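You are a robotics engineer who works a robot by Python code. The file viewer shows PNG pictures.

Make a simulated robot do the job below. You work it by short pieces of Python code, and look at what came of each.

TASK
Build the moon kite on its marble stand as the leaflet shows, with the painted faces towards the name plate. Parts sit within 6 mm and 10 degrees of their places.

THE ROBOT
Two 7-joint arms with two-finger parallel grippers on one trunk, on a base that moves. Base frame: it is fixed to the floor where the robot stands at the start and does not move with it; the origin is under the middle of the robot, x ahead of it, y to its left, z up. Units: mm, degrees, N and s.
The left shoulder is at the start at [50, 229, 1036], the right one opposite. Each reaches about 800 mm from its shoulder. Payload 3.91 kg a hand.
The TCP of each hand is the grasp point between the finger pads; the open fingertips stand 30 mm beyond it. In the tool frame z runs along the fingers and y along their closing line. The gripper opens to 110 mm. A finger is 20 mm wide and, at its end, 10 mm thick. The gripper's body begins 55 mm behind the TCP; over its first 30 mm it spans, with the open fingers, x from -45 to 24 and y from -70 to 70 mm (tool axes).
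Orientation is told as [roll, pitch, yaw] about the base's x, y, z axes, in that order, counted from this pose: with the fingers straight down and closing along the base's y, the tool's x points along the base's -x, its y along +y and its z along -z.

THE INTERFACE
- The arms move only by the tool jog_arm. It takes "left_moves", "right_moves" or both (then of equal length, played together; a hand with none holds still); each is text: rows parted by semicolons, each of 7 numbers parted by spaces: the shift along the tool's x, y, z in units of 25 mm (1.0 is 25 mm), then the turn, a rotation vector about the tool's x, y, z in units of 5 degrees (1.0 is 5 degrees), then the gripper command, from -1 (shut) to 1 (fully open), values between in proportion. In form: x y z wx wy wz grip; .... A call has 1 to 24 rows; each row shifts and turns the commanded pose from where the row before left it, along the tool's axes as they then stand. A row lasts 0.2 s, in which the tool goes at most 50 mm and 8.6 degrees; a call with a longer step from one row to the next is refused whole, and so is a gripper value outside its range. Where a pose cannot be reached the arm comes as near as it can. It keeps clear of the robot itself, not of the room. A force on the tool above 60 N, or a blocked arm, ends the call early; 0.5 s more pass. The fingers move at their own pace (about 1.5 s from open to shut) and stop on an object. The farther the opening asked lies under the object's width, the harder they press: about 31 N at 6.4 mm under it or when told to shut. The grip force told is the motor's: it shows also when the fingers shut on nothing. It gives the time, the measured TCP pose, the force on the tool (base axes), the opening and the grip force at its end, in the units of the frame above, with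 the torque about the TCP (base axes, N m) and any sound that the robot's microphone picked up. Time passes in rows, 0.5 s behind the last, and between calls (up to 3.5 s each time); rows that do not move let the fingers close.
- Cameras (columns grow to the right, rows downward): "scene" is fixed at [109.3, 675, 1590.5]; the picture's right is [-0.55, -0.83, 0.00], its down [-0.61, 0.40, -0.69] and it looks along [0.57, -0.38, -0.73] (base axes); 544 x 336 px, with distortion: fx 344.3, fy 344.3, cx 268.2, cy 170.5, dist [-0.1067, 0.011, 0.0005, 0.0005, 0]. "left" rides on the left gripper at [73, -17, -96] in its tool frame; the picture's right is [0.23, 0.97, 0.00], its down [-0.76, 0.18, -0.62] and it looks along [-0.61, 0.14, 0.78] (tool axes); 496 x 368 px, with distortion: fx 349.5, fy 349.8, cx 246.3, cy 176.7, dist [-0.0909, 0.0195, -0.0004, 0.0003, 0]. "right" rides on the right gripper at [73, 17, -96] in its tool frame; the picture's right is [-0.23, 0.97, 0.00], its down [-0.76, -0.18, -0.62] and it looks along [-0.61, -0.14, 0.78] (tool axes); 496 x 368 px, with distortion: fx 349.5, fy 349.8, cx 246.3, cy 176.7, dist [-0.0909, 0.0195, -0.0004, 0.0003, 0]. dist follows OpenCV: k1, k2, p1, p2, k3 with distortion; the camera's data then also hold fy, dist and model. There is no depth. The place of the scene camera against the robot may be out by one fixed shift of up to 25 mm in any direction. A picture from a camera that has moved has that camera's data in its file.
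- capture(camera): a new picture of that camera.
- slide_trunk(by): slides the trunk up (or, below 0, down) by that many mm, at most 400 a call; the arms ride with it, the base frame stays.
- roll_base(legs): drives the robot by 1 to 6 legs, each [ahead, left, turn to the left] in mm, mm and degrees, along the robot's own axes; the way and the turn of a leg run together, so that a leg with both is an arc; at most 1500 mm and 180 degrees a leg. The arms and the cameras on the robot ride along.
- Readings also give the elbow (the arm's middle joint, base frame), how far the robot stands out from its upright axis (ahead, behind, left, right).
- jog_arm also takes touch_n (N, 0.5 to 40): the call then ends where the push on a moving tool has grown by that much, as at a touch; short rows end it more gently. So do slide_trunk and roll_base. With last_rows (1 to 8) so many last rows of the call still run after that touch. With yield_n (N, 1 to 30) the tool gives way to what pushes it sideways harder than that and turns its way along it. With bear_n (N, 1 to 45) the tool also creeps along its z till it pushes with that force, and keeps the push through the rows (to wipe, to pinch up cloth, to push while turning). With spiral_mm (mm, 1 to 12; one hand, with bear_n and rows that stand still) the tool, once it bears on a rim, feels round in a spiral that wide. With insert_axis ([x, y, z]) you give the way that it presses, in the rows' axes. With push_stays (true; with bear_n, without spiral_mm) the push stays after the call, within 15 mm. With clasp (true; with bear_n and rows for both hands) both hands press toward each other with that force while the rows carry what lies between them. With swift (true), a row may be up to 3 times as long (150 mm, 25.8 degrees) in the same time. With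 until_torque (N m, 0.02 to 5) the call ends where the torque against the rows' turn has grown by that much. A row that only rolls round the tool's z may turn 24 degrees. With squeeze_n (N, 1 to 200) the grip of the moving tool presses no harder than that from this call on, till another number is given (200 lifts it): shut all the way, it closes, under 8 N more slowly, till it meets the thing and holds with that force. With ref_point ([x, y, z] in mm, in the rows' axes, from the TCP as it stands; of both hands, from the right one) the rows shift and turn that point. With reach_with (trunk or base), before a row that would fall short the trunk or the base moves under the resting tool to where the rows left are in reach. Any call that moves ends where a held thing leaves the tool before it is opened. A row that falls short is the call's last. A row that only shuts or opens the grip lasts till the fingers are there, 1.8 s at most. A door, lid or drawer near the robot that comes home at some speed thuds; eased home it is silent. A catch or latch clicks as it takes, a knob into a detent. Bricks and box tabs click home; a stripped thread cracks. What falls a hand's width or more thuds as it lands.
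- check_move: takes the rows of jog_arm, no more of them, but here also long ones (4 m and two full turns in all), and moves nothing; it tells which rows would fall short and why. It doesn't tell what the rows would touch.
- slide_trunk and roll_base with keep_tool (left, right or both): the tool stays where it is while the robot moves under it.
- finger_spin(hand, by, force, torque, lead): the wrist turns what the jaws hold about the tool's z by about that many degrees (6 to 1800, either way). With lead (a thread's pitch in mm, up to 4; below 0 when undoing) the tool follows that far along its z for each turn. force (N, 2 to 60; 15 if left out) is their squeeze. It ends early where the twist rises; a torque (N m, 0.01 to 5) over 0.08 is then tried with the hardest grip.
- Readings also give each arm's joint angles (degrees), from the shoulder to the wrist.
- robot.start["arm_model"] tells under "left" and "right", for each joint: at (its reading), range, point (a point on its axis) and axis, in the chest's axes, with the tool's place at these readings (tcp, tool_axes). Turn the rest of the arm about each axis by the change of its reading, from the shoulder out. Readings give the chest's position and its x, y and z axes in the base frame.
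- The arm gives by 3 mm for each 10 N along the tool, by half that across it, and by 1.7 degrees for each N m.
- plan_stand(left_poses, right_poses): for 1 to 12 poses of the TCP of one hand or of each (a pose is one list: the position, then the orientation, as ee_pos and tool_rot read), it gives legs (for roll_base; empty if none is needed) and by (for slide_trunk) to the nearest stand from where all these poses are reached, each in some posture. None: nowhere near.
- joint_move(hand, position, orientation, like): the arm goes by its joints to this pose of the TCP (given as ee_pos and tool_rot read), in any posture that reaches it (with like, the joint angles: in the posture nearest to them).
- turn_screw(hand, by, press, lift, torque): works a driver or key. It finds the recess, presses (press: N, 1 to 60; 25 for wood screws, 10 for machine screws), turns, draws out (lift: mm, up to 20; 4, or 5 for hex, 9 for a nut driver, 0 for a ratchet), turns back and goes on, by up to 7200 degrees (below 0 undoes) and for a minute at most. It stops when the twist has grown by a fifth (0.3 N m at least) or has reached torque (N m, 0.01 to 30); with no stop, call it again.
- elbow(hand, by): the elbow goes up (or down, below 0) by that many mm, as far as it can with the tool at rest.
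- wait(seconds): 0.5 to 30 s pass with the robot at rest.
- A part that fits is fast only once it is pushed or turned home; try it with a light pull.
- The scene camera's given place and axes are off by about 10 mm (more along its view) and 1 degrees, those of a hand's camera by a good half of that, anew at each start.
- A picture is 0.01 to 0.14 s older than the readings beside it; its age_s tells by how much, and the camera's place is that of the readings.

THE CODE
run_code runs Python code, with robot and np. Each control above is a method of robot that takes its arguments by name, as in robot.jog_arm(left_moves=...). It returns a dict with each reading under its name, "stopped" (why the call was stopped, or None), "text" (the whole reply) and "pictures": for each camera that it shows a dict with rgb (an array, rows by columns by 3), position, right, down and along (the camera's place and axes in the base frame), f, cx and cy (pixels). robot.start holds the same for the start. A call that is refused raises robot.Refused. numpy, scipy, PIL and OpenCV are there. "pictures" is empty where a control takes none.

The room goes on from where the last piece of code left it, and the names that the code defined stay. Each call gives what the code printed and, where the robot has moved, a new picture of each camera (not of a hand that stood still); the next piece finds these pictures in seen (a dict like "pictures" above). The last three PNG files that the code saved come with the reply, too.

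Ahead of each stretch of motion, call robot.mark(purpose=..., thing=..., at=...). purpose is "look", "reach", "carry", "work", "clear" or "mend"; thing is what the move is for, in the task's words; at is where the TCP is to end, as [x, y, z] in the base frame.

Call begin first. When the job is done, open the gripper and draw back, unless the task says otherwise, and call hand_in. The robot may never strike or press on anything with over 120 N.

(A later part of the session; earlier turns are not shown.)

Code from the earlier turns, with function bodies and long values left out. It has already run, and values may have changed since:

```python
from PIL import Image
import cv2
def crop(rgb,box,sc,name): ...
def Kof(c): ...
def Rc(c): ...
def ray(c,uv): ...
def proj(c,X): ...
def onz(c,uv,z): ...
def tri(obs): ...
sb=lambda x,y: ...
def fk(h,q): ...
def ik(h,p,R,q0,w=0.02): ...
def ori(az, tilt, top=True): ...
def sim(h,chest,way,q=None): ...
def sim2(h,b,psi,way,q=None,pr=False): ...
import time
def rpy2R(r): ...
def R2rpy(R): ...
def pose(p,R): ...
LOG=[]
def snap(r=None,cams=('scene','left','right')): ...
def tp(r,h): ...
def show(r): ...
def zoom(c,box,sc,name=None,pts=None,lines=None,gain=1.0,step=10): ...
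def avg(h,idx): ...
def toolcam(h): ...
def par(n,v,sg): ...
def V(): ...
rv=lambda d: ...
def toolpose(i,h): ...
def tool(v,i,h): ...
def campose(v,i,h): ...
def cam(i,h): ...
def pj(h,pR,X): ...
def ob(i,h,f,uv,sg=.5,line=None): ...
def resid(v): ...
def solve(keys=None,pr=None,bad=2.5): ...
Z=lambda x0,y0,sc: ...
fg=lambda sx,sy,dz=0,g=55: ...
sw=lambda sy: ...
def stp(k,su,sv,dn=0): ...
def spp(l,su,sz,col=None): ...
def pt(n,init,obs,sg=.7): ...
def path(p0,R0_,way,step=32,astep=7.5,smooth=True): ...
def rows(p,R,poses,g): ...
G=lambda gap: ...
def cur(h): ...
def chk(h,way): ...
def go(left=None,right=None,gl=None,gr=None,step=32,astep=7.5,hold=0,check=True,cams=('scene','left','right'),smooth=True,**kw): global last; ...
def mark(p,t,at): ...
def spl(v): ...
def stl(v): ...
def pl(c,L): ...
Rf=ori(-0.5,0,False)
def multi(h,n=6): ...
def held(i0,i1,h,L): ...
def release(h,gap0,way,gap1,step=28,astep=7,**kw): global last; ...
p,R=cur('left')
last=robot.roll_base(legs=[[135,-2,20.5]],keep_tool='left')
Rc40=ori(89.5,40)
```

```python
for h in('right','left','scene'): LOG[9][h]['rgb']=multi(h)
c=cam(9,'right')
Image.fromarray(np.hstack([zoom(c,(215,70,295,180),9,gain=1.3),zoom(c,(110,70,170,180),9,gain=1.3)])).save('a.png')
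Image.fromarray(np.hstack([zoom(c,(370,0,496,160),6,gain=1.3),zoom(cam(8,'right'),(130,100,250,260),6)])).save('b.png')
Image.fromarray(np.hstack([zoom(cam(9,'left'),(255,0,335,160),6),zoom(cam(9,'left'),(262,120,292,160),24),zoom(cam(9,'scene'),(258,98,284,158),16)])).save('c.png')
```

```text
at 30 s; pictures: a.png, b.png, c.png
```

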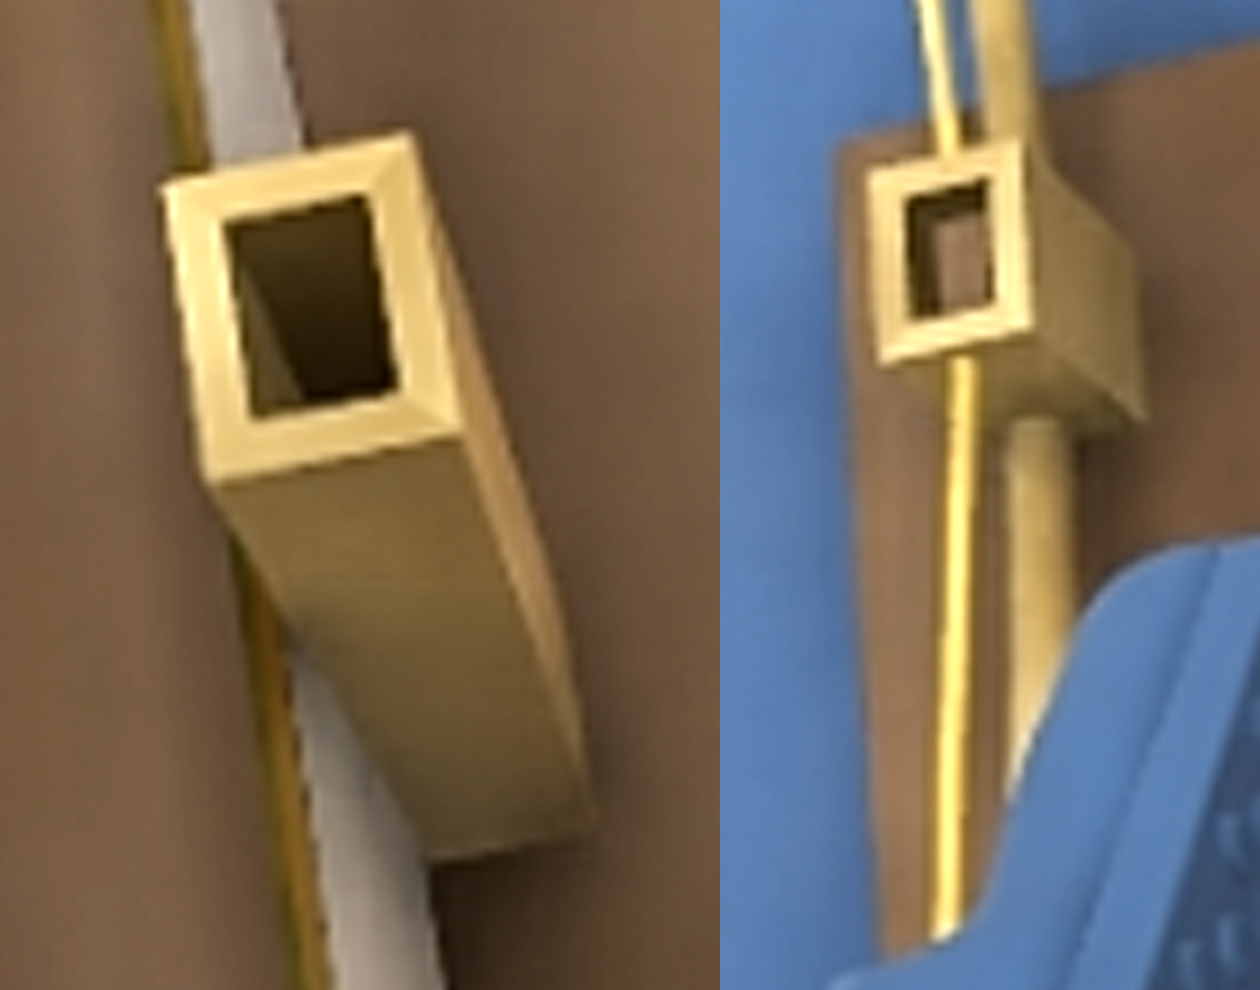

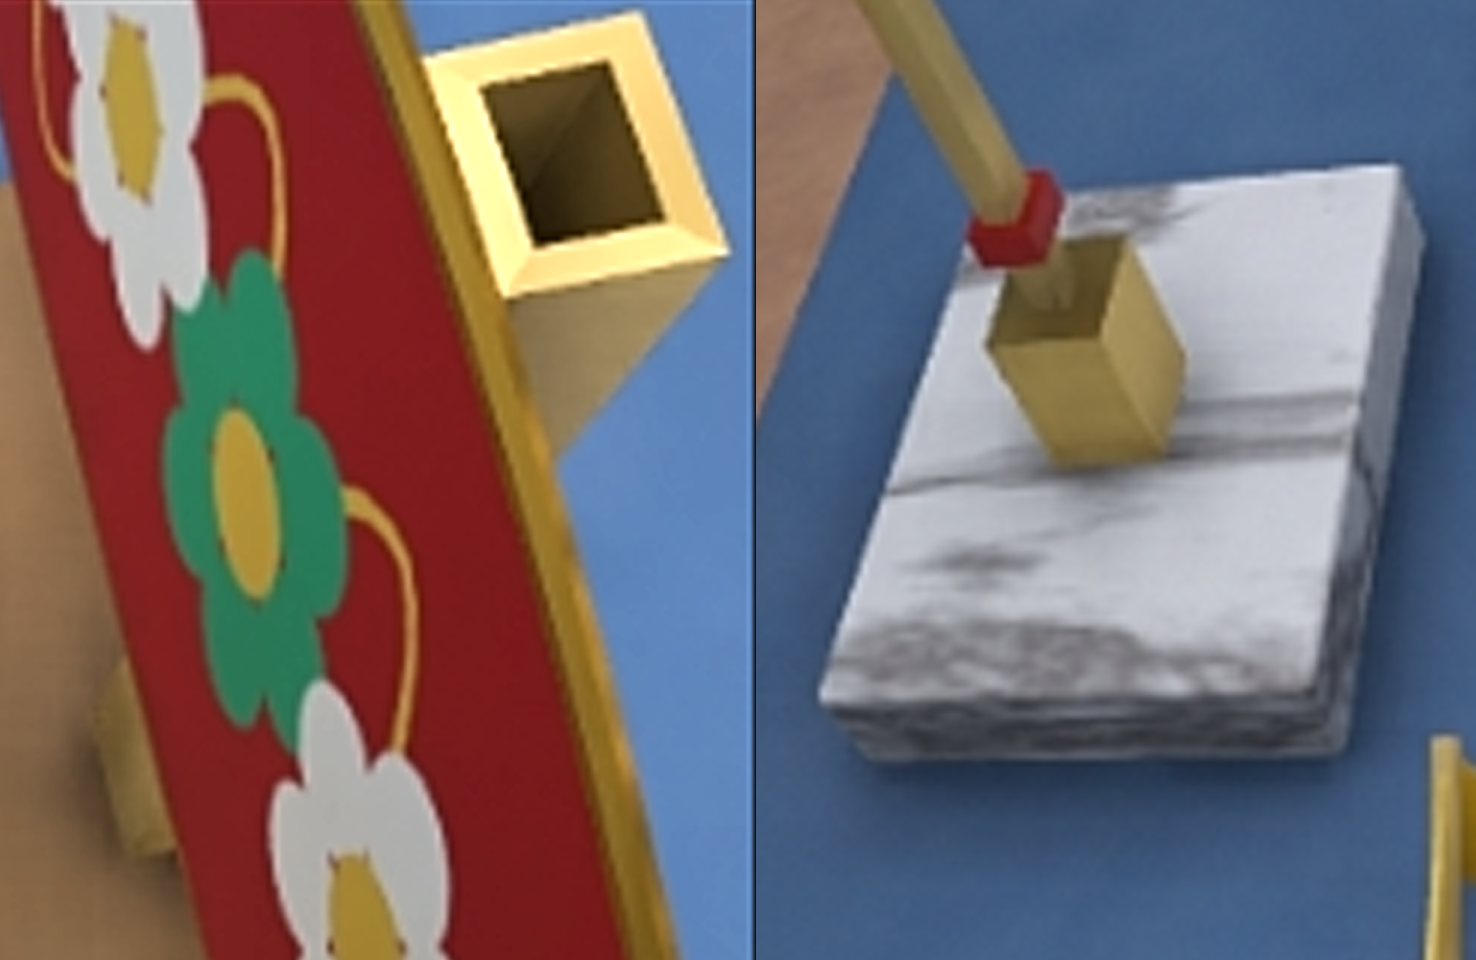

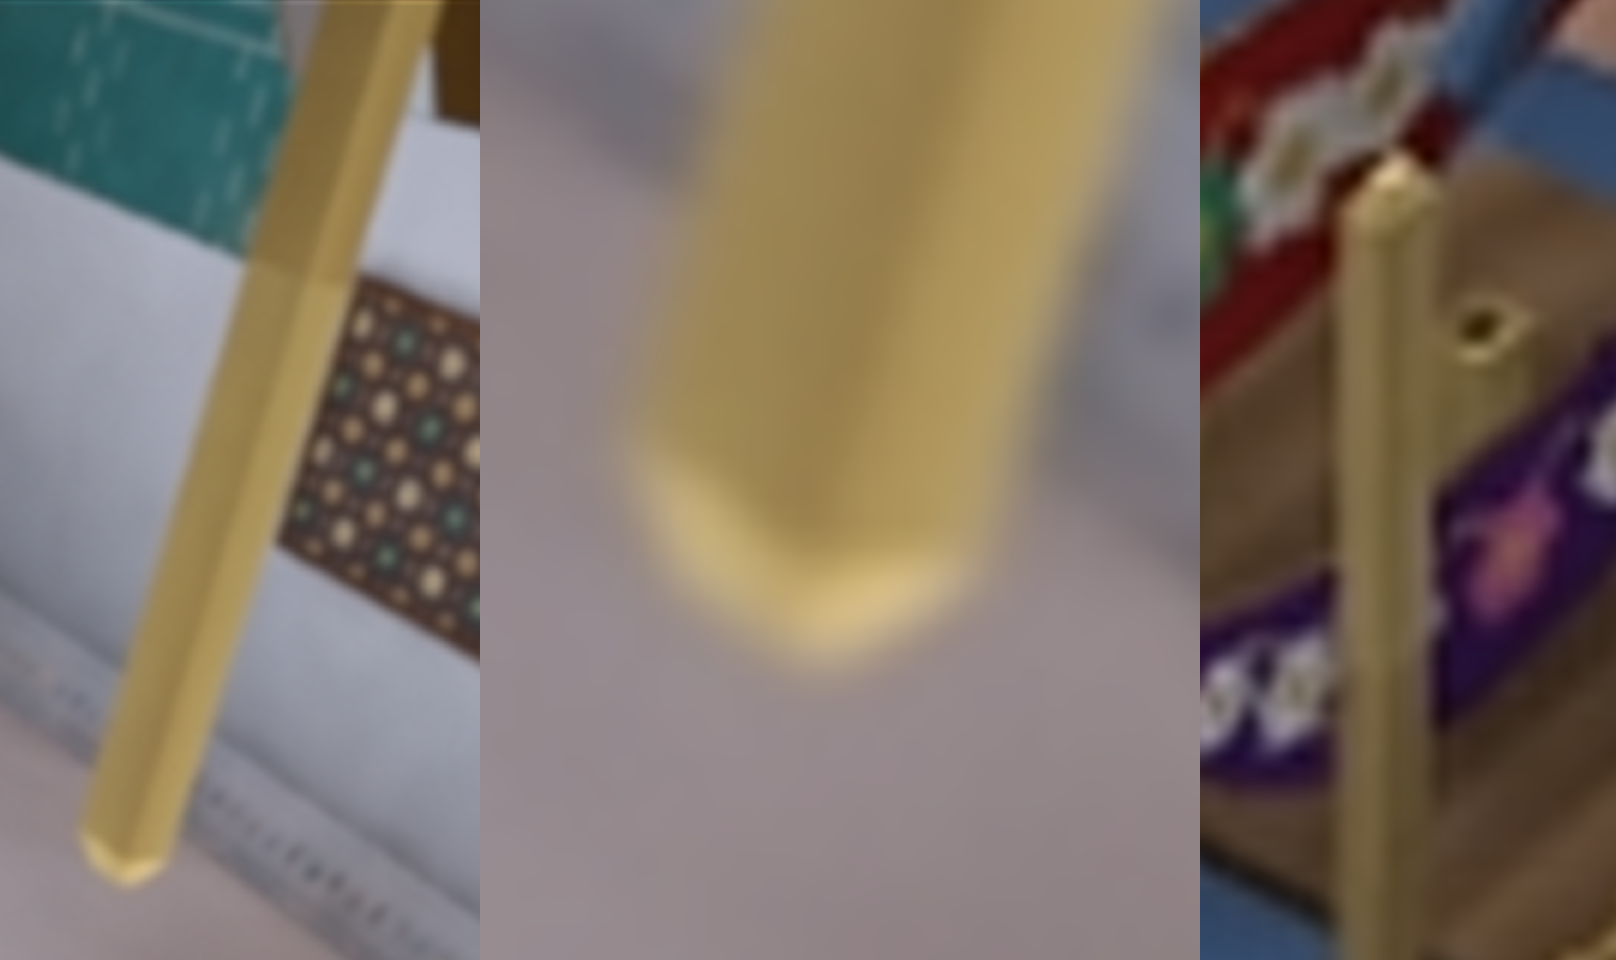

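```python
par('zb',[709],5);par('sl',[7.5,9.5,4.5,6.5],2)
par('C',[909,-239,103,0,0,0],np.array([20,20,20,.7,.7,3]));par('W',[1005,-239,135,0,0,0],np.array([20,20,20,.7,.7,3]));par('B',[809,-178,27,0,0,0],np.array([20,20,20,.7,.7,3]))
def slp(n,su,sv,top=1,inner=0):
    def f(v):
        s_=v[n]; return np.array([s_[0],s_[1],v['zb'][0]])+rv(s_[3:])@np.array([su*v['sl'][2*inner],sv*v['sl'][2*inner+1],top*s_[2]])
    return f
z=Z(215,70,9)
for a,p in [((-1,1),(161,187)),((1,1),(412,131)),((1,-1),(461,433)),((-1,-1),(207,485)),((-1,1,1,1),(222,224)),((1,1,1,1),(369,191)),((1,-1,1,1),(401,391)),((-1,-1,1,1),(251,421)),((1,-1,0),(600,829)),((-1,-1,0),(432,866))]: ob(9,'right',slp('C',*a),z(*p),.4)
z=Z(30,70,9)
for a,p in [((-1,1),(866,176)),((1,1),(1022,140)),((1,-1),(1033,327)),((-1,-1),(880,364)),((0,0),(951,249)),((1,-1,0),(1146,422))]: ob(9,'right',slp('B',*a),z(*p),.4)
z=Z(370,0,6)
for a,p in [((-1,1),(421,60)),((1,1),(641,9)),((1,-1),(731,252)),((-1,-1),(506,300)),((-1,1,1,1),(480,88)),((1,1,1,1),(610,59)),((1,-1,1,1),(668,220)),((-1,-1,1,1),(536,249)),((-1,-1,0),(127,862)),((-1,1,0),(90,712))]: ob(9,'right',slp('W',*a),z(*p),.4)
ob(0,'scene',slp('W',0,0),(210+408/9-.44,80+199/9-.44));ob(0,'scene',slp('C',0,0),(258+282/16,98+326/16));ob(2,'right',slp('C',0,0),Z(196,0,4)(1066,493))
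ob(2,'right',slp('B',0,0),Z(196,0,4)(604,643));ob(1,'right',slp('B',0,0),Z(96,40,3)(807,497))
pt('b2',0,[(9,'right',Z(30,70,9)(836,138))])
for i,h,uv in [(9,'right',Z(30,70,9)(836,138)),(2,'right',Z(196,0,4)(503,652)),(1,'right',Z(96,40,3)(863,397))]: ob(i,h,lambda v:np.r_[v['b2'][:2],v['zb']],uv,.7)
z=Z(4,100,6)
for f,p in [(stp(2,1,1,1),(1398,164)),(stp(2,1,-1,1),(1313,693)),(stp(2,-1,-1,1),(818,701)),(stp(0,1,1),(1127,233)),(stp(0,1,-1),(1099,341)),(stp(0,-1,-1),(986,346)),(stp(0,1,-1,1),(1163,461))]: ob(8,'right',f,z(*p))
# standing spine: shoulder of the top chamfer
def stand_sp(n,su,sv,l=1):
    def f(v):
        b=v['st'][:3]-[0,0,22]; return b+(v[n]-b)*l+rv([0,0,v['st'][3]])@np.array([4*su,6*sv,0])
    return f
par('top',[713,73,1112],20)
z=Z(262-20,120,24)
for a,p in [((-1,-1),(628,440)),((-1,1),(800,590)),((1,1),(985,545))]: ob(9,'left',stand_sp('top',*a),z(*p))
z=Z(255,0,6)
for a,p in [((-1,-1),(246,262)),((1,1),(360,262))]: ob(9,'left',stand_sp('top',*a),z(*p),line=stand_sp('top',*a,0))
ob(9,'scene',stand_sp('top',0,0),(258+190/16,98+198/16))
z=Z(4,100,6)
for a,p in [((-1,-1),(857,2)),((1,1),(931,2))]: ob(8,'right',stand_sp('top',*a),z(*p),line=stand_sp('top',*a,0))
t=time.time();solve();print(time.time()-t);print({k:v for k,v in V().items() if k[0]=='n'})
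```

```text
left [-1.52  3.1  22.53 -0.02  0.01  0.28] +- [0.24 0.46 0.43 0.12 0.1  0.07]
right [ 2.   -2.53  3.05  0.27  0.08 -0.26] +- [0.24 0.48 0.43 0.09 0.08 0.07]
scene [5.49 2.41 3.53 0.68 0.16 0.61] +- [3.46 7.64 5.04 0.38 0.18 0.19]
fing [ 9.55 29.42] +- [0.07 0.51]
screw [ 22.92  24.78 -62.97] +- [0.51 0.25 0.6 ]
st [712.89  73.39 772.75  -0.44] +- [0.45 0.42 0.65 0.13]
sd [15.79 13.46  6.3   4.28 79.28 59.31 45.35] +- [0.12 0.15 0.16 0.18 0.23 0.22 0.32]
sp [661.66 -51.45 723.21  -0.59] +- [0.46 0.74 0.87 0.1 ]
spd [  6.25   3.71 386.32  67.62   9.69   7.     5.1 ] +- [0.14 0.49 1.27 0.59 0.32 0.52 0.27]
tc [ 579.18 -472.82  695.1 ] +- [1.6  2.36 3.33]
b2 [ 786.09 -147.47  710.37] +- [0.57 0.64 1.01]
b3 [ 784.24 -411.44  707.72] +- [4.18 2.8  5.01]
r1 [ 633.69 -329.72  719.43] +- [0.6  0.98 1.33]
r2 [ 683.45 -329.71  719.8 ] +- [0.74 1.09 1.41]
r3 [ 684.34 -325.91  699.86] +- [14.7  69.6  70.33]
r4 [ 633.91 -321.03  704.41] +- [0.62 0.99 1.46]
r5 [ 684.84 -171.36  720.73] +- [0.57 0.49 1.31]
lf [809.28 161.03 700.8 ] +- [2.45 1.45 2.62]
bow [ 809.64 -177.46  736.42] +- [1.12 0.95 1.5 ]
bowR [ 808.31 -315.36  759.69] +- [1.3  0.92 1.92]
bowL [811.86 -38.96 758.35] +- [1.63 2.74 2.51]
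cs [ 909.14 -238.65  811.41] +- [1.75 1.6  2.14]
cL [901.26 -89.01 841.17] +- [1.91 2.68 2.13]
wL [997.31 -31.63 797.51] +- [2.41 2.82 2.39]
zb [711.03] +- [0.9]
sl [7.48 9.49 4.39 6.28] +- [0.07 0.09 0.07 0.08]
C [ 908.74 -238.04  100.49    0.21    0.07   -0.25] +- [0.55 0.57 0.98 0.25 0.17 0.44]
W [1008.54 -238.75  134.62    0.09   -1.8     0.12] +- [0.78 0.72 1.14 0.27 0.25 0.35]
B [ 809.87 -177.22   24.66    0.07    0.19   -0.14] +- [0.54 0.61 0.62 0.61 0.61 0.85]
top [ 707.95   71.98 1115.99] +- [2.31 2.53 1.54]
rms 0.55
7.75102972984314
{'n1left': array([-0.  , -0.03,  0.11, -0.01,  0.  ,  0.  ]), 'n0left': array([-0.02, -0.25, -0.07, -0.05,  0.02, -0.01]), 'n1right': array([-0.27,  0.21,  0.15,  0.03,  0.01,  0.02]), 'n0right': array([ 0.01,  0.09, -0.05,  0.01,  0.  ,  0.01]), 'n2left': array([ 0.65,  0.39, -0.23,  0.02, -0.01,  0.02]), 'n2right': array([-0.2 , -0.17, -0.21, -0.04,  0.02,  0.  ]), 'n9right': array([ 0.01, -0.09,  0.25,  0.02,  0.04, -0.  ]), 'n8right': array([-0.14, -0.18,  0.01, -0.01,  0.  ,  0.02]), 'n9left': array([ 0.07,  0.05, -0.01, -0.  , -0.  ,  0.01])}
at 30 s; pictures: none, as the robot has not moved
```

```python
Rc40=ori(89.7,40)
g=np.array([908.8,-238.3,798.5]); a=g-15*Rc40[:,2]
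r=go(right=[(a,Rc40)],step=18)
if r and not r['stopped'] and np.linalg.norm(r['right_force'])<3:
    r=go(right=[],gr=-1,hold=1)
def sll(n,v): return [[slp(n,a,b,t,i)(v) for a,b in((1,1),(1,-1),(-1,-1),(-1,1),(1,1))] for t,i in((0,0),(1,0),(1,1))]
b=(180,40,320,270);Image.fromarray(np.hstack([zoom(cam(i,'right'),b,5,lines=pl(cam(i,'right'),sll('C',V()))) for i in(10,11)])).save('a.png')
```

```text
stopped: None t 31.5 base [332.2, 37.0, 39.5] chest [329.4, 39.6, 1036.8]
left [ 562.1  215.7 1040.4] z [0.509, -0.848, -0.144] x [-0.078, 0.122, -0.99] F [-0.8  0.4 -0.3] M [ 0.    0.03 -0.02] gap 109.4 0.0 
   q [-38.2, 81.2, 48.6, 133.0, -22.4, 45.9, 115.9] elb [ 182.  445. 1004.]
right [ 909.8 -250.2  809.7] z [0.001, 0.766, -0.643] x [0.007, 0.643, 0.766] F [-0.5 -0.2 -0.5] M [ 0.   -0.02 -0.02] gap 50.4 0.1 
   q [55.0, 72.1, -63.7, 81.2, -49.4, 63.7, -78.6] elb [ 636. -510.  980.]
right joints allow a turn about the tool's z of : [260.0, -90.0]
snap 10
stopped: None t 32.6 base [332.1, 37.0, 39.5] chest [329.2, 39.5, 1036.8]
left [ 561.8  215.7 1040.5] z [0.513, -0.847, -0.141] x [-0.076, 0.119, -0.99] F [-0.3  0.3 -0.2] M [0.01 0.01 0.01] gap 109.4 0.0 
   q [-38.2, 81.2, 48.6, 133.0, -22.4, 45.9, 115.9] elb [ 182.  445. 1004.]
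right [ 908.  -250.5  808.3] z [-0.001, 0.767, -0.641] x [0.008, 0.641, 0.767] F [-2.7 -0.   0.7] M [0.02 0.27 0.02] gap 17.2 31.3 
   q [55.0, 72.0, -63.7, 81.1, -49.5, 63.9, -78.6] elb [ 636. -510.  980.]
left_mean force : [-0.14, 0.02, -0.1]
right_mean force : [-0.93, -0.29, 0.06]
right joints allow a turn about the tool's z of : [260.0, -90.0]
snap 11
at 33 s; pictures: scene, right, a.png
```

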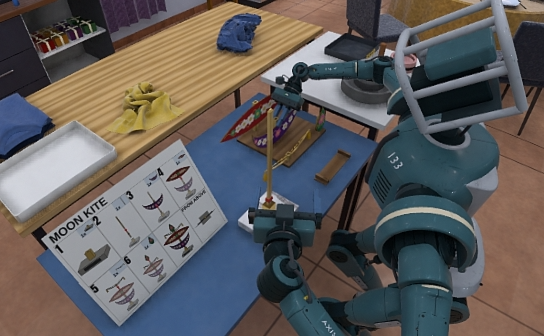

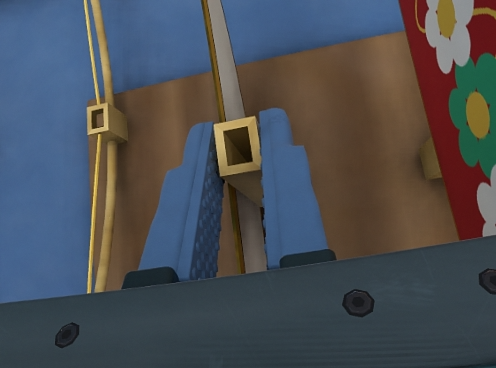

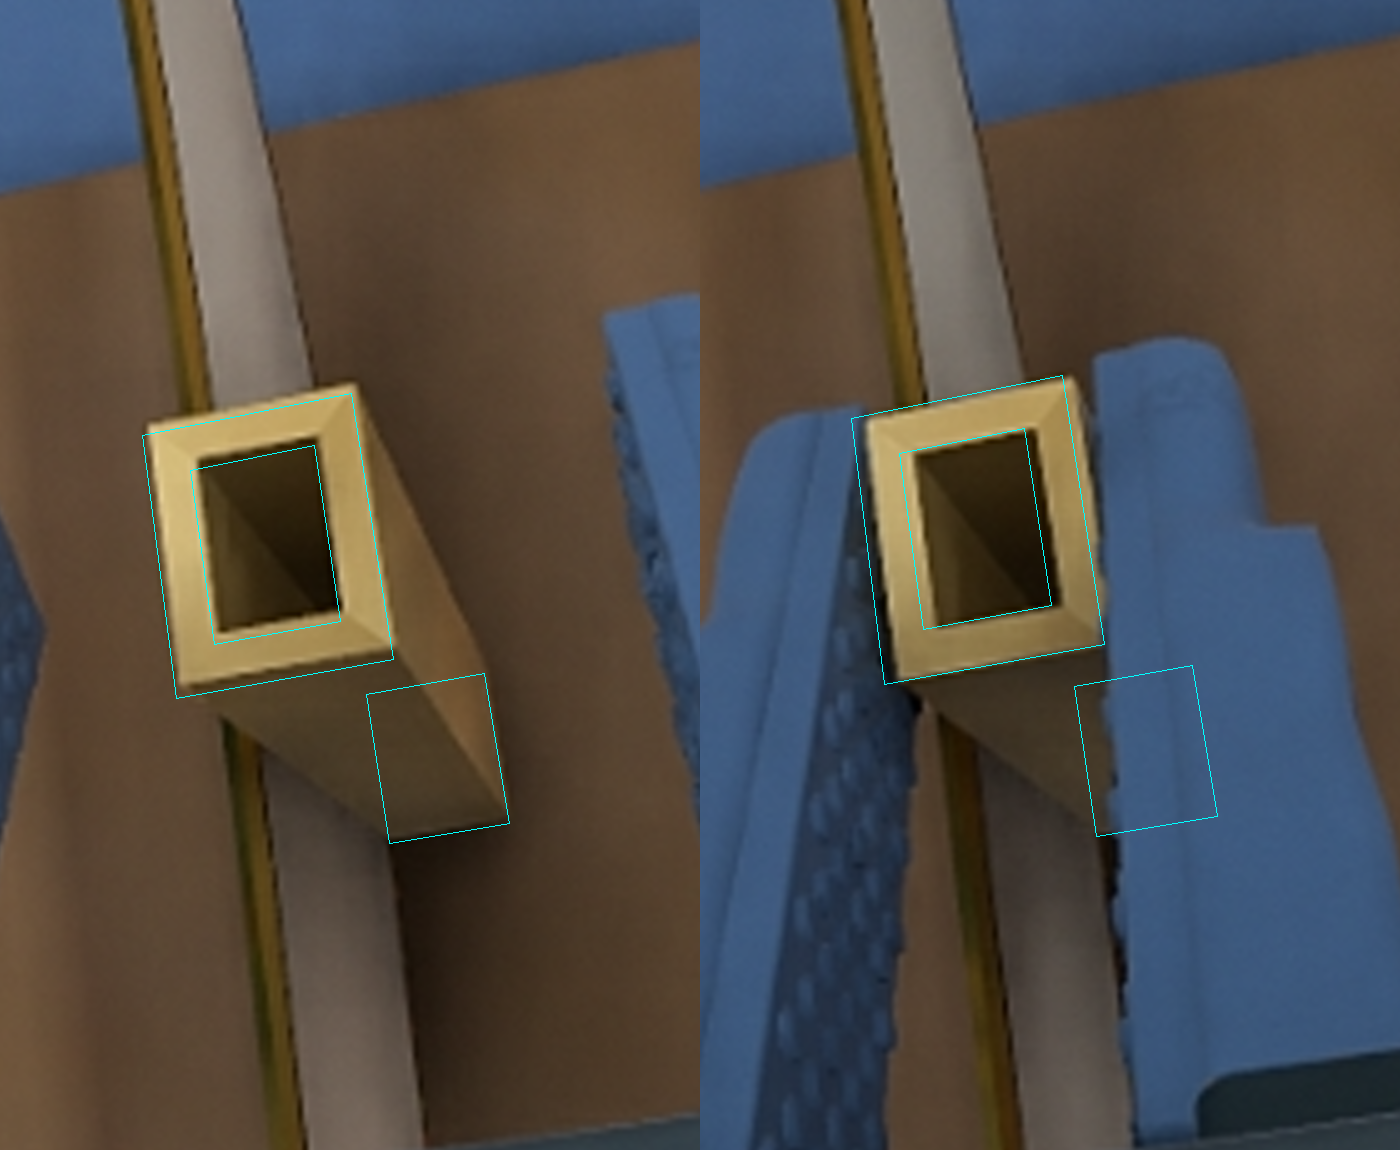

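```python
def onu(c,uv,u):
    o,d=ray(c,uv); return o+d*(u-o[0])/d[0]
def ortho(c,u,vr,zr,sc,lean=0):
    vv,zz=np.meshgrid(np.arange(vr[1],vr[0],-1/sc),np.arange(zr[1],zr[0],-1/sc))
    X=np.stack([u+lean*(zz-711),vv,zz],-1).reshape(-1,3); uv=proj(c,X).reshape(vv.shape+(2,)).astype(np.float32)
    im=cv2.remap(c['rgb'],uv[...,0],uv[...,1],cv2.INTER_CUBIC)
    for z_ in range(int(np.ceil(zr[0]/20))*20,int(zr[1]),20):
        y=int((zr[1]-z_)*sc); im[y,::6]=(255,255,255); cv2.putText(im,str(z_),(0,y),0,.45,(255,255,255))
    return im
Image.fromarray(np.vstack([ortho(cam(0,'scene'),899,(-420,-60),(690,860),3),ortho(cam(0,'scene'),999,(-420,-60),(690,860),3,-.031)])).save('a.png')
zoom(cam(11,'right'),(170,90,330,290),5,'b.png',gain=1.5)
for u in (898,900): print(onu(cam(10,'right'),(180+185/5,40+400/5),u),onu(cam(10,'right'),(180+225/5,40+750/5),u))
```

```text
[ 898.   -213.58  779.59] [ 898.   -246.36  782.89]
[ 900.   -217.51  789.  ] [ 900.   -248.16  792.08]
at 33 s; pictures: a.png, b.png
```

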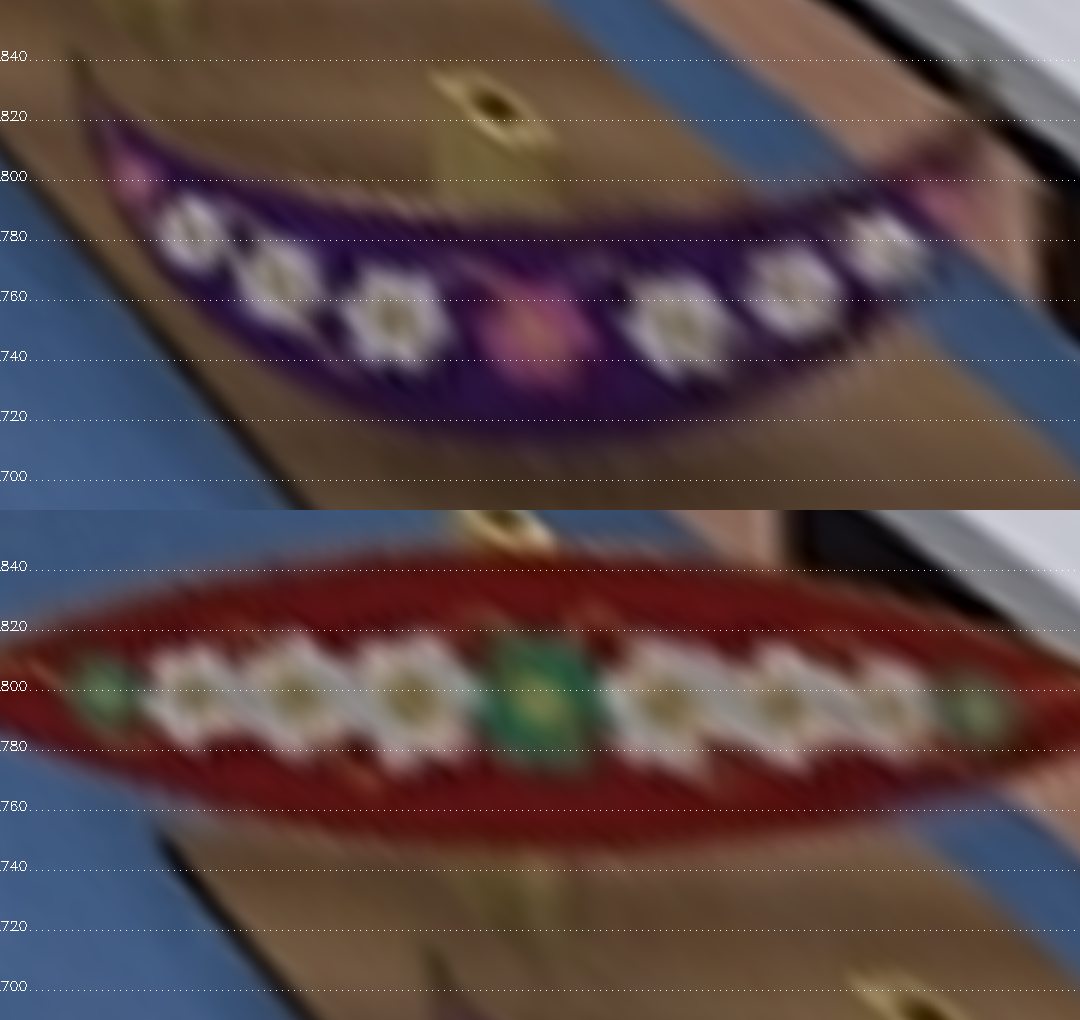

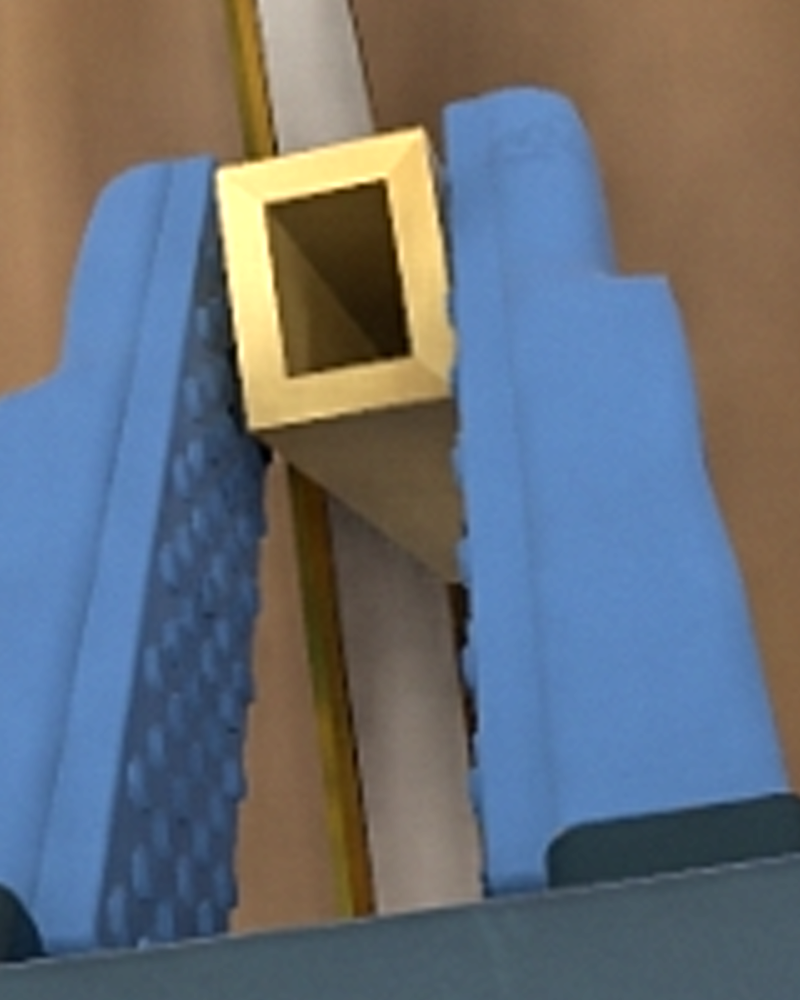

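```python
g=np.array([908.7,-238.2,807]); a=g-15*Rc40[:,2]
mark('mend','crescent tail of the moon kite',a)
p,R=cur('right')
last=robot.jog_arm(right_moves=';'.join(rows(p,R,[(p,R),(a,Rc40),(a,Rc40),(a,Rc40),(a,Rc40)],[G(27),G(27),G(27),-1,-1])));show(last);snap(last)
zoom(cam(12,'right'),(170,90,330,290),5,'a.png',lines=pl(cam(12,'right'),sll('C',V())),gain=1.3);
```

```text
stopped: None t 34.5 base [332.2, 37.0, 39.5] chest [329.4, 39.6, 1036.8]
left [ 562.   215.8 1040.4] z [0.514, -0.846, -0.144] x [-0.078, 0.121, -0.99] F [0.  0.6 0. ] M [-0.03  0.   -0.01] gap 109.4 0.1 
   q [-38.2, 81.2, 48.6, 133.0, -22.4, 45.9, 115.9] elb [ 182.  445. 1004.]
right [ 910.9 -250.4  819.2] z [0.014, 0.765, -0.644] x [0.004, 0.644, 0.765] F [-0.  -0.4  0.5] M [ 0.03 -0.03  0.02] gap 14.1 31.0 
   q [55.7, 72.8, -63.3, 82.4, -50.1, 63.6, -77.3] elb [ 634. -514.  981.]
left_mean force : [0.0, 0.02, 0.01]
right_mean force : [0.37, 0.13, 0.02]
right joints allow a turn about the tool's z of : [260.0, -100.0]
snap 12
at 35 s; pictures: scene, right, a.png
```

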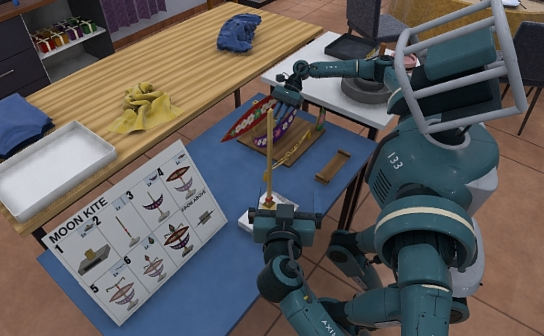

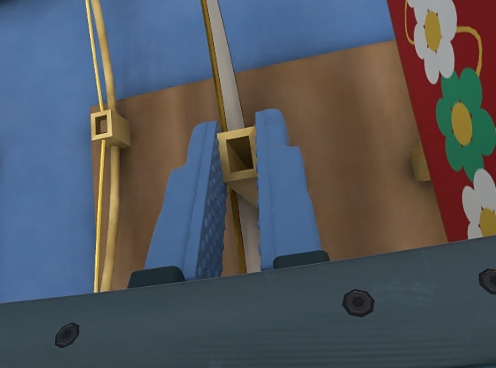

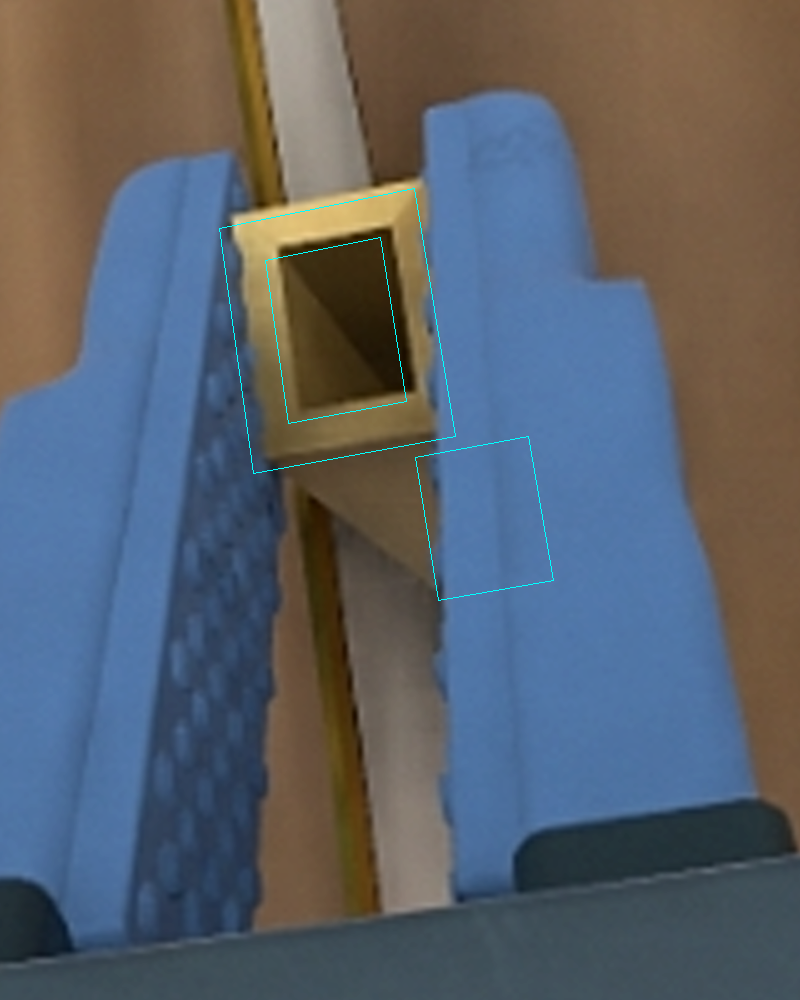

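```python
p,R=cur('right');print(p)
Rc40=ori(89.5,40)
mark('carry','crescent tail onto the spine',(713,62,909))
r=go(right=[(p+[-.5,0,40],R)],step=12,cams=('right',))
if r and not r['stopped'] and r['right_finger_gap']>12:
    r=go(right=[((890,-200,980),Rc40),((810,10,1215),Rc40),((760,52,1248),Rc40),((708.5,60.5,1243),Rc40)],step=32)
```

```text
[ 909.71 -249.87  818.64]
stopped: None t 35.9 base [332.2, 37.0, 39.5] chest [329.4, 39.6, 1036.8]
left [ 562.1  215.7 1040.4] z [0.514, -0.846, -0.144] x [-0.078, 0.121, -0.99] F [ 1.4 -0.4  0.3] M [-0.03  0.02  0.03] gap 109.4 0.1 
   q [-38.2, 81.2, 48.6, 133.0, -22.4, 45.9, 115.9] elb [ 182.  445. 1004.]
right [ 909.7 -250.   858.5] z [0.014, 0.765, -0.644] x [0.004, 0.644, 0.765] F [-0.9 -0.4  0. ] M [0.02 0.   0.01] gap 14.1 30.6 
   q [59.3, 74.2, -61.4, 84.5, -51.2, 66.9, -72.3] elb [ 633. -521.  994.]
right joints allow a turn about the tool's z of : [250.0, -100.0]
snap 13
stopped: None t 40.3 base [332.2, 37.0, 39.5] chest [329.4, 39.6, 1036.6]
left [ 562.1  215.7 1040.4] z [0.514, -0.846, -0.144] x [-0.078, 0.121, -0.99] F [0.2 0.2 0.1] M [-0.04 -0.02  0.  ] gap 109.4 0.1 
   q [-38.2, 81.2, 48.6, 133.0, -22.4, 45.9, 115.9] elb [ 182.  445. 1004.]
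right [ 707.1   58.8 1243.7] z [0.009, 0.768, -0.64] x [0.004, 0.64, 0.768] F [0.2 0.2 0.5] M [-0.02  0.04  0.01] gap 14.1 30.8 
   q [116.4, 28.5, -60.4, 90.5, -66.8, 78.8, 7.3] elb [ 726. -314. 1174.]
right joints allow a turn about the tool's z of : [210.0, -180.0]
snap 14
at 40 s; pictures: scene, right
```

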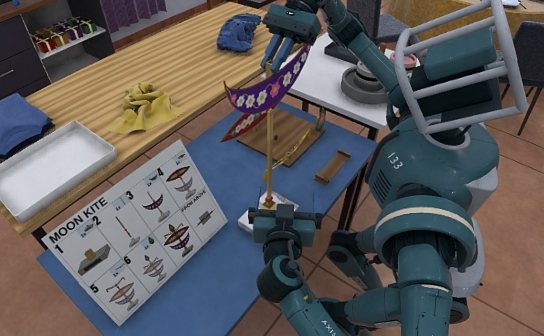

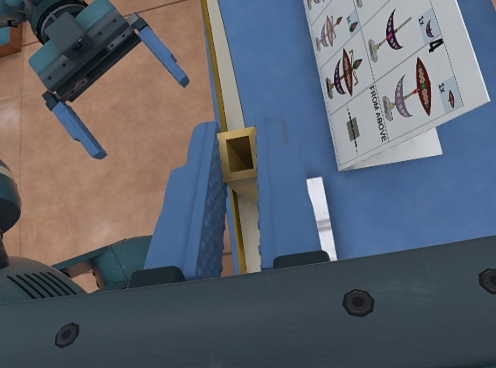

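```python
for h in('right','left','scene'): LOG[14][h]['rgb']=multi(h)
v=V();HL=held(12,14,'right',sll('C',v));print(HL[0][:4].mean(0),HL[1][:4].mean(0),toolpose(14,'right')[0])
SP=lambda v,n='top':[[stand_sp(n,a,b,l)(v) for l in np.linspace(0,1,20)] for a in(1,-1) for b in (1,-1)]
c=cam(14,'left');b=(225,110,315,270);Image.fromarray(np.hstack([zoom(c,b,7),zoom(c,b,7,lines=pl(c,HL+SP(v)))])).save('a.png')
c=cam(14,'scene');b=(245,50,295,140);Image.fromarray(np.hstack([zoom(c,b,12),zoom(c,b,12,lines=pl(c,HL+SP(v)))])).save('b.png')
c=cam(14,'right');b=(200,110,290,280);Image.fromarray(np.hstack([zoom(c,b,6),zoom(c,b,6,lines=pl(c,HL+SP(v)))])).save('c.png')
```

```text
[ 705.86   71.55 1135.47] [ 706.34   70.59 1235.96] [ 707.26   59.08 1243.01]
at 40 s; pictures: a.png, b.png, c.png
```

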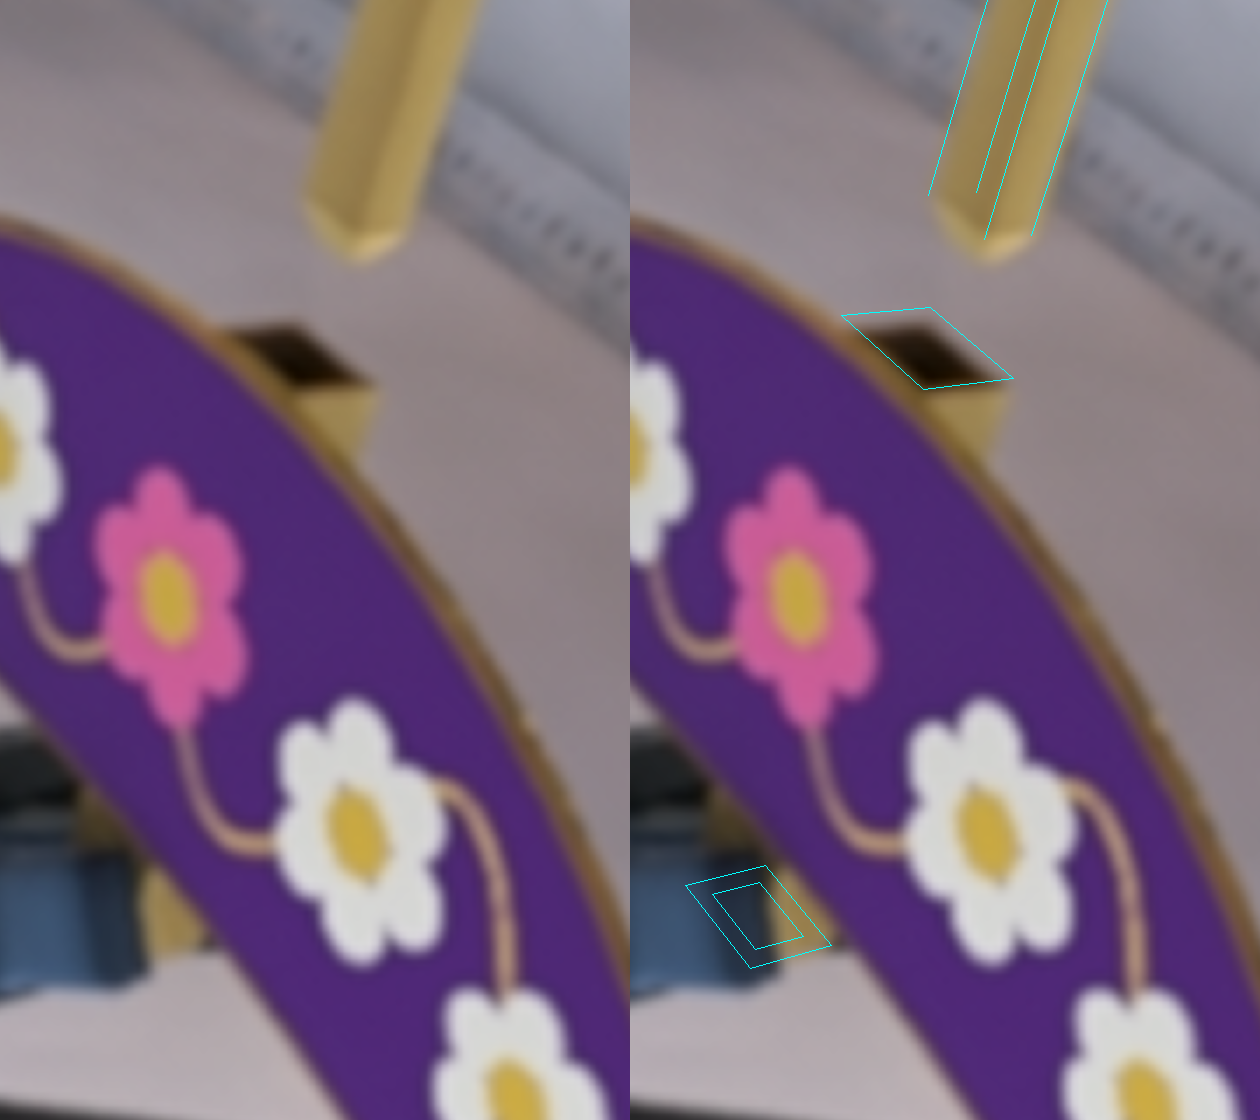

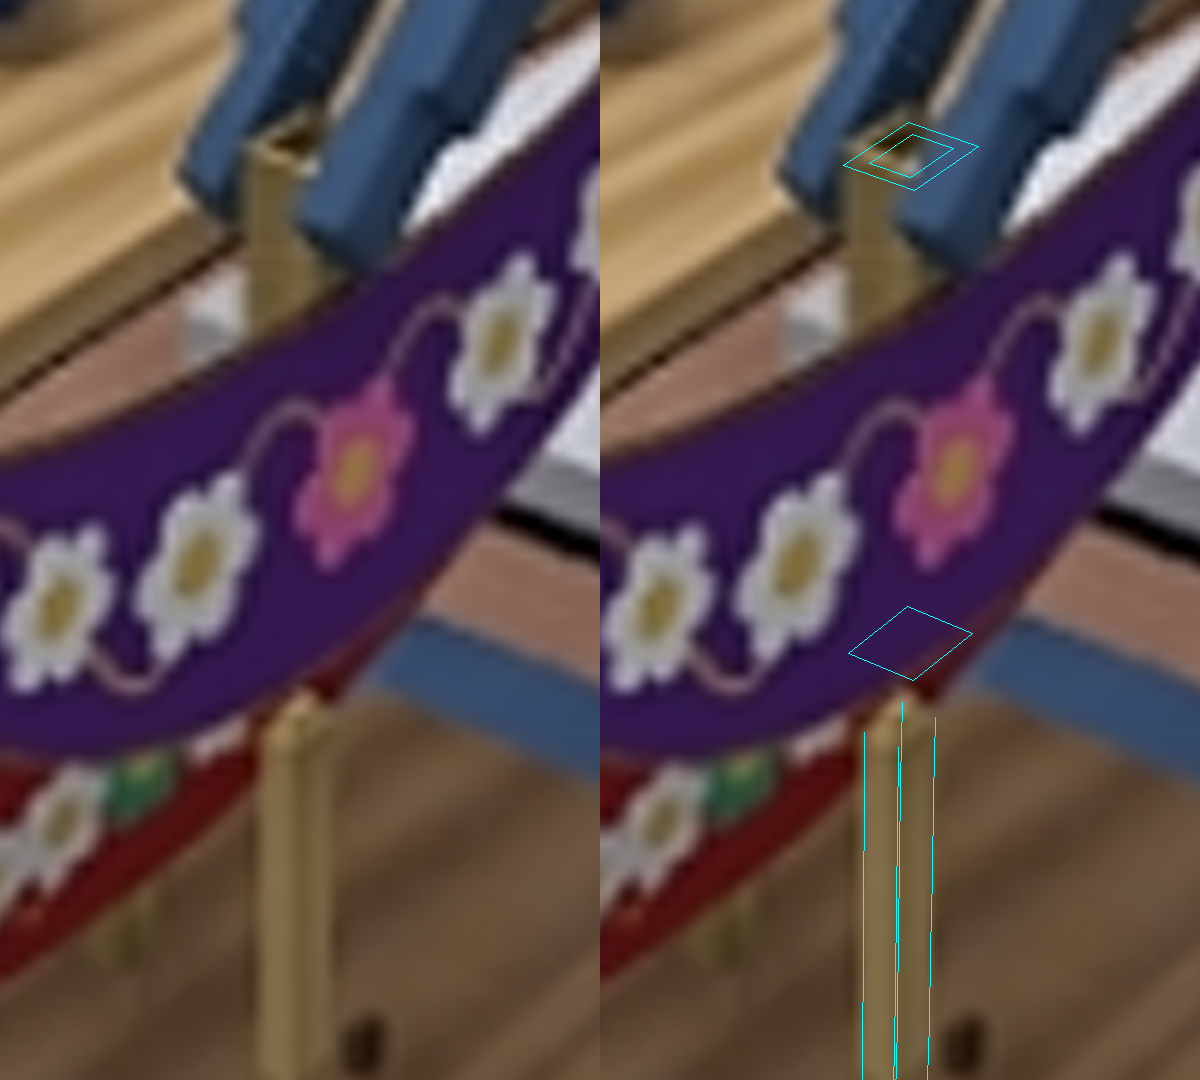

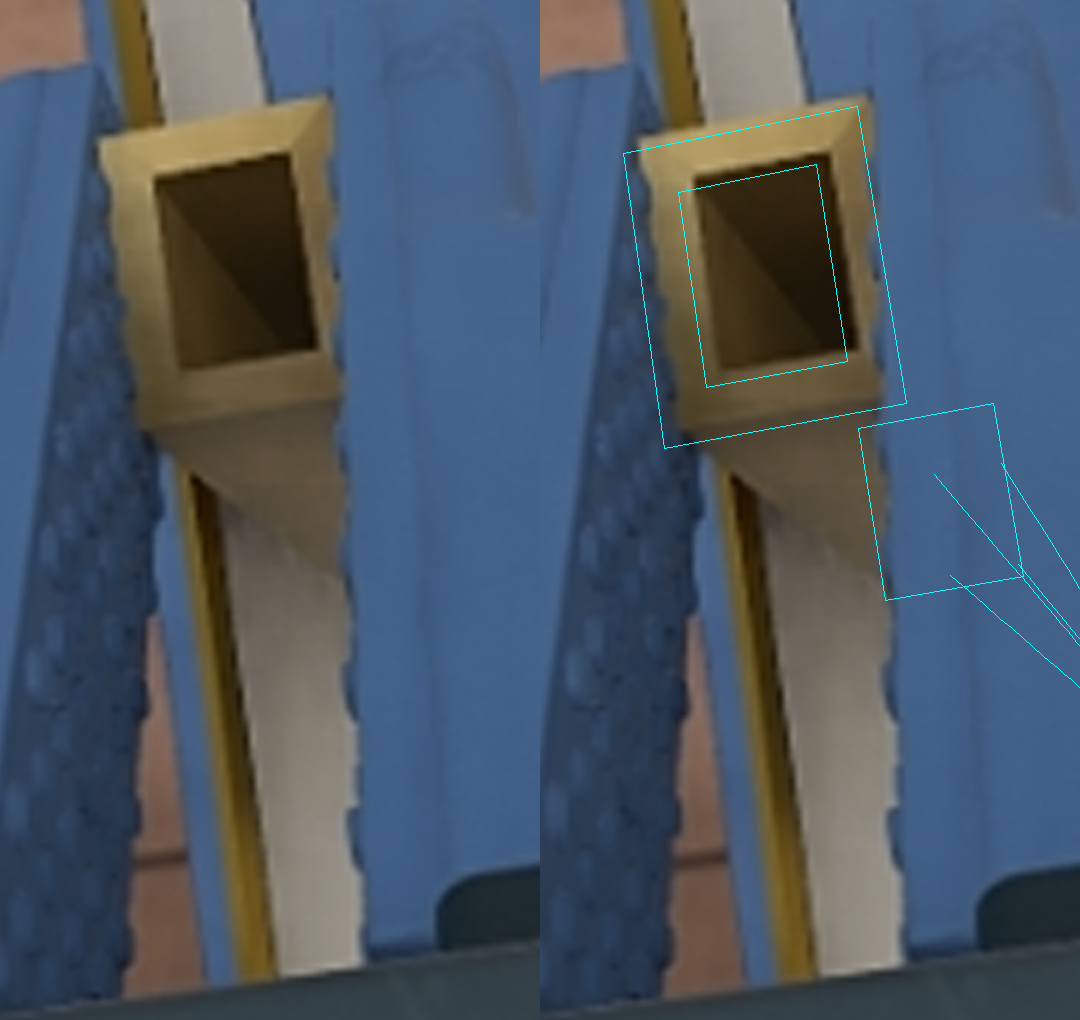

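```python
# held sleeve (table frame at a snap): mouth centre + tilt
def hs(n,L,su,sv,top=0,inner=0):
    return lambda v:v[n][:3]+rv(v[n][3:])@np.array([su*v['sl'][2*inner],sv*v['sl'][2*inner+1],top*v[L][2]])
par('hC',[706,71.5,1135.5,.5,.3,-.3],np.array([5,5,5,.4,.4,.4]))
z=Z(200,110,6)
for a,p in [((-1,1,1),(98,141)),((-1,1,1,1),(153,178)),((1,1,1,1),(291,151)),((1,-1,1,1),(320,347)),((-1,-1,1,1),(181,372)),((-1,-1,1),(139,432))]: ob(14,'right',hs('hC','C',*a),z(*p),.4)
z=Z(225,110,7)
for a,p in [((1,1),(382,385)),((-1,1),(295,394)),((0,0),(299,356)),((1,1,1),(203,945))]: ob(14,'left',hs('hC','C',*a),z(*p),.5)
for a,p in [((-1,-1),(304,199)),((-1,1),(353,241)),((1,1),(408,229))]: ob(14,'left',stand_sp('top',*a),z(*p))
z=Z(245,50,12)
ob(14,'scene',hs('hC','C',1,1,1),z(243,151),.4);ob(14,'scene',hs('hC','C',1,-1,1),z(311,108),.4);ob(14,'scene',stand_sp('top',0,0),z(299,727),.4)
z=Z(180,40,5)
for a,p in [((-1,1),(148,425)),((1,1),(356,383)),((1,-1),(396,648)),((-1,-1),(181,686)),((1,-1,0),(510,820))]: ob(10,'right',slp('C',*a),z(*p),.4)
# spine edges in view 8, by colour
im=LOG[8]['right']['rgb'].astype(float); y_=im[...,1]-im[...,2]
for row in (3,15,30,45):
    e=pl(cam(8,'right'),[[stand_sp('top',0,0,l)(V()) for l in np.linspace(0,.7,50)]])[0]; x=np.interp(row,e[::-1,1],e[::-1,0])
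    xs=np.arange(int(x)-14,int(x)+15); w=y_[row,xs]; print(row,round(x,1),w.astype(int).tolist())
    w=np.clip((w-38)/12,0,1); xc=(w*xs).sum()/w.sum(); print(xc)
zoom(cam(8,'right'),(70,0,210,160),7,'a.png',lines=pl(cam(8,'right'),SP(V())))
solve(pr=['top','hC','left','right','scene','st','C'])
```

```text
3 99.1 [14, 14, 14, 15, 16, 18, 23, 32, 40, 45, 46, 46, 46, 47, 46, 46, 46, 46, 46, 45, 44, 42, 38, 30, 22, 17, 16, 15, 13]
99.51515151515152
15 105.7 [16, 14, 14, 15, 15, 15, 17, 25, 34, 41, 45, 46, 45, 46, 47, 47, 47, 47, 47, 46, 45, 44, 40, 33, 24, 19, 18, 17, 17]
106.3960396039604
30 114.0 [15, 16, 17, 17, 18, 18, 19, 24, 31, 39, 43, 45, 46, 45, 45, 45, 45, 44, 43, 41, 42, 42, 40, 32, 26, 20, 18, 18, 19]
113.99999999999999
45 122.3 [18, 18, 18, 18, 18, 19, 21, 27, 37, 43, 45, 46, 45, 46, 47, 47, 45, 44, 44, 44, 43, 38, 31, 23, 19, 18, 18, 18, 19]
122.31325301204821
left [-1.61  3.44 22.26  0.04  0.06  0.28] +- [0.23 0.48 0.43 0.12 0.09 0.07]
right [ 2.05 -2.18  2.76  0.31  0.06 -0.27] +- [0.23 0.49 0.44 0.09 0.08 0.07]
scene [3.73 5.95 5.99 0.86 0.25 0.57] +- [2.04 3.29 2.95 0.17 0.12 0.16]
st [712.82  73.47 773.02  -0.42] +- [0.43 0.41 0.63 0.13]
C [ 908.8  -238.17   99.77    0.04    0.1    -0.4 ] +- [0.41 0.49 0.63 0.17 0.14 0.28]
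top [ 707.2    73.63 1115.12] +- [0.89 0.99 0.78]
hC [ 706.56   71.67 1136.5     0.49    0.33   -0.24] +- [0.72 0.77 0.84 0.31 0.31 0.28]
rms 0.54
at 40 s; pictures: a.png
```

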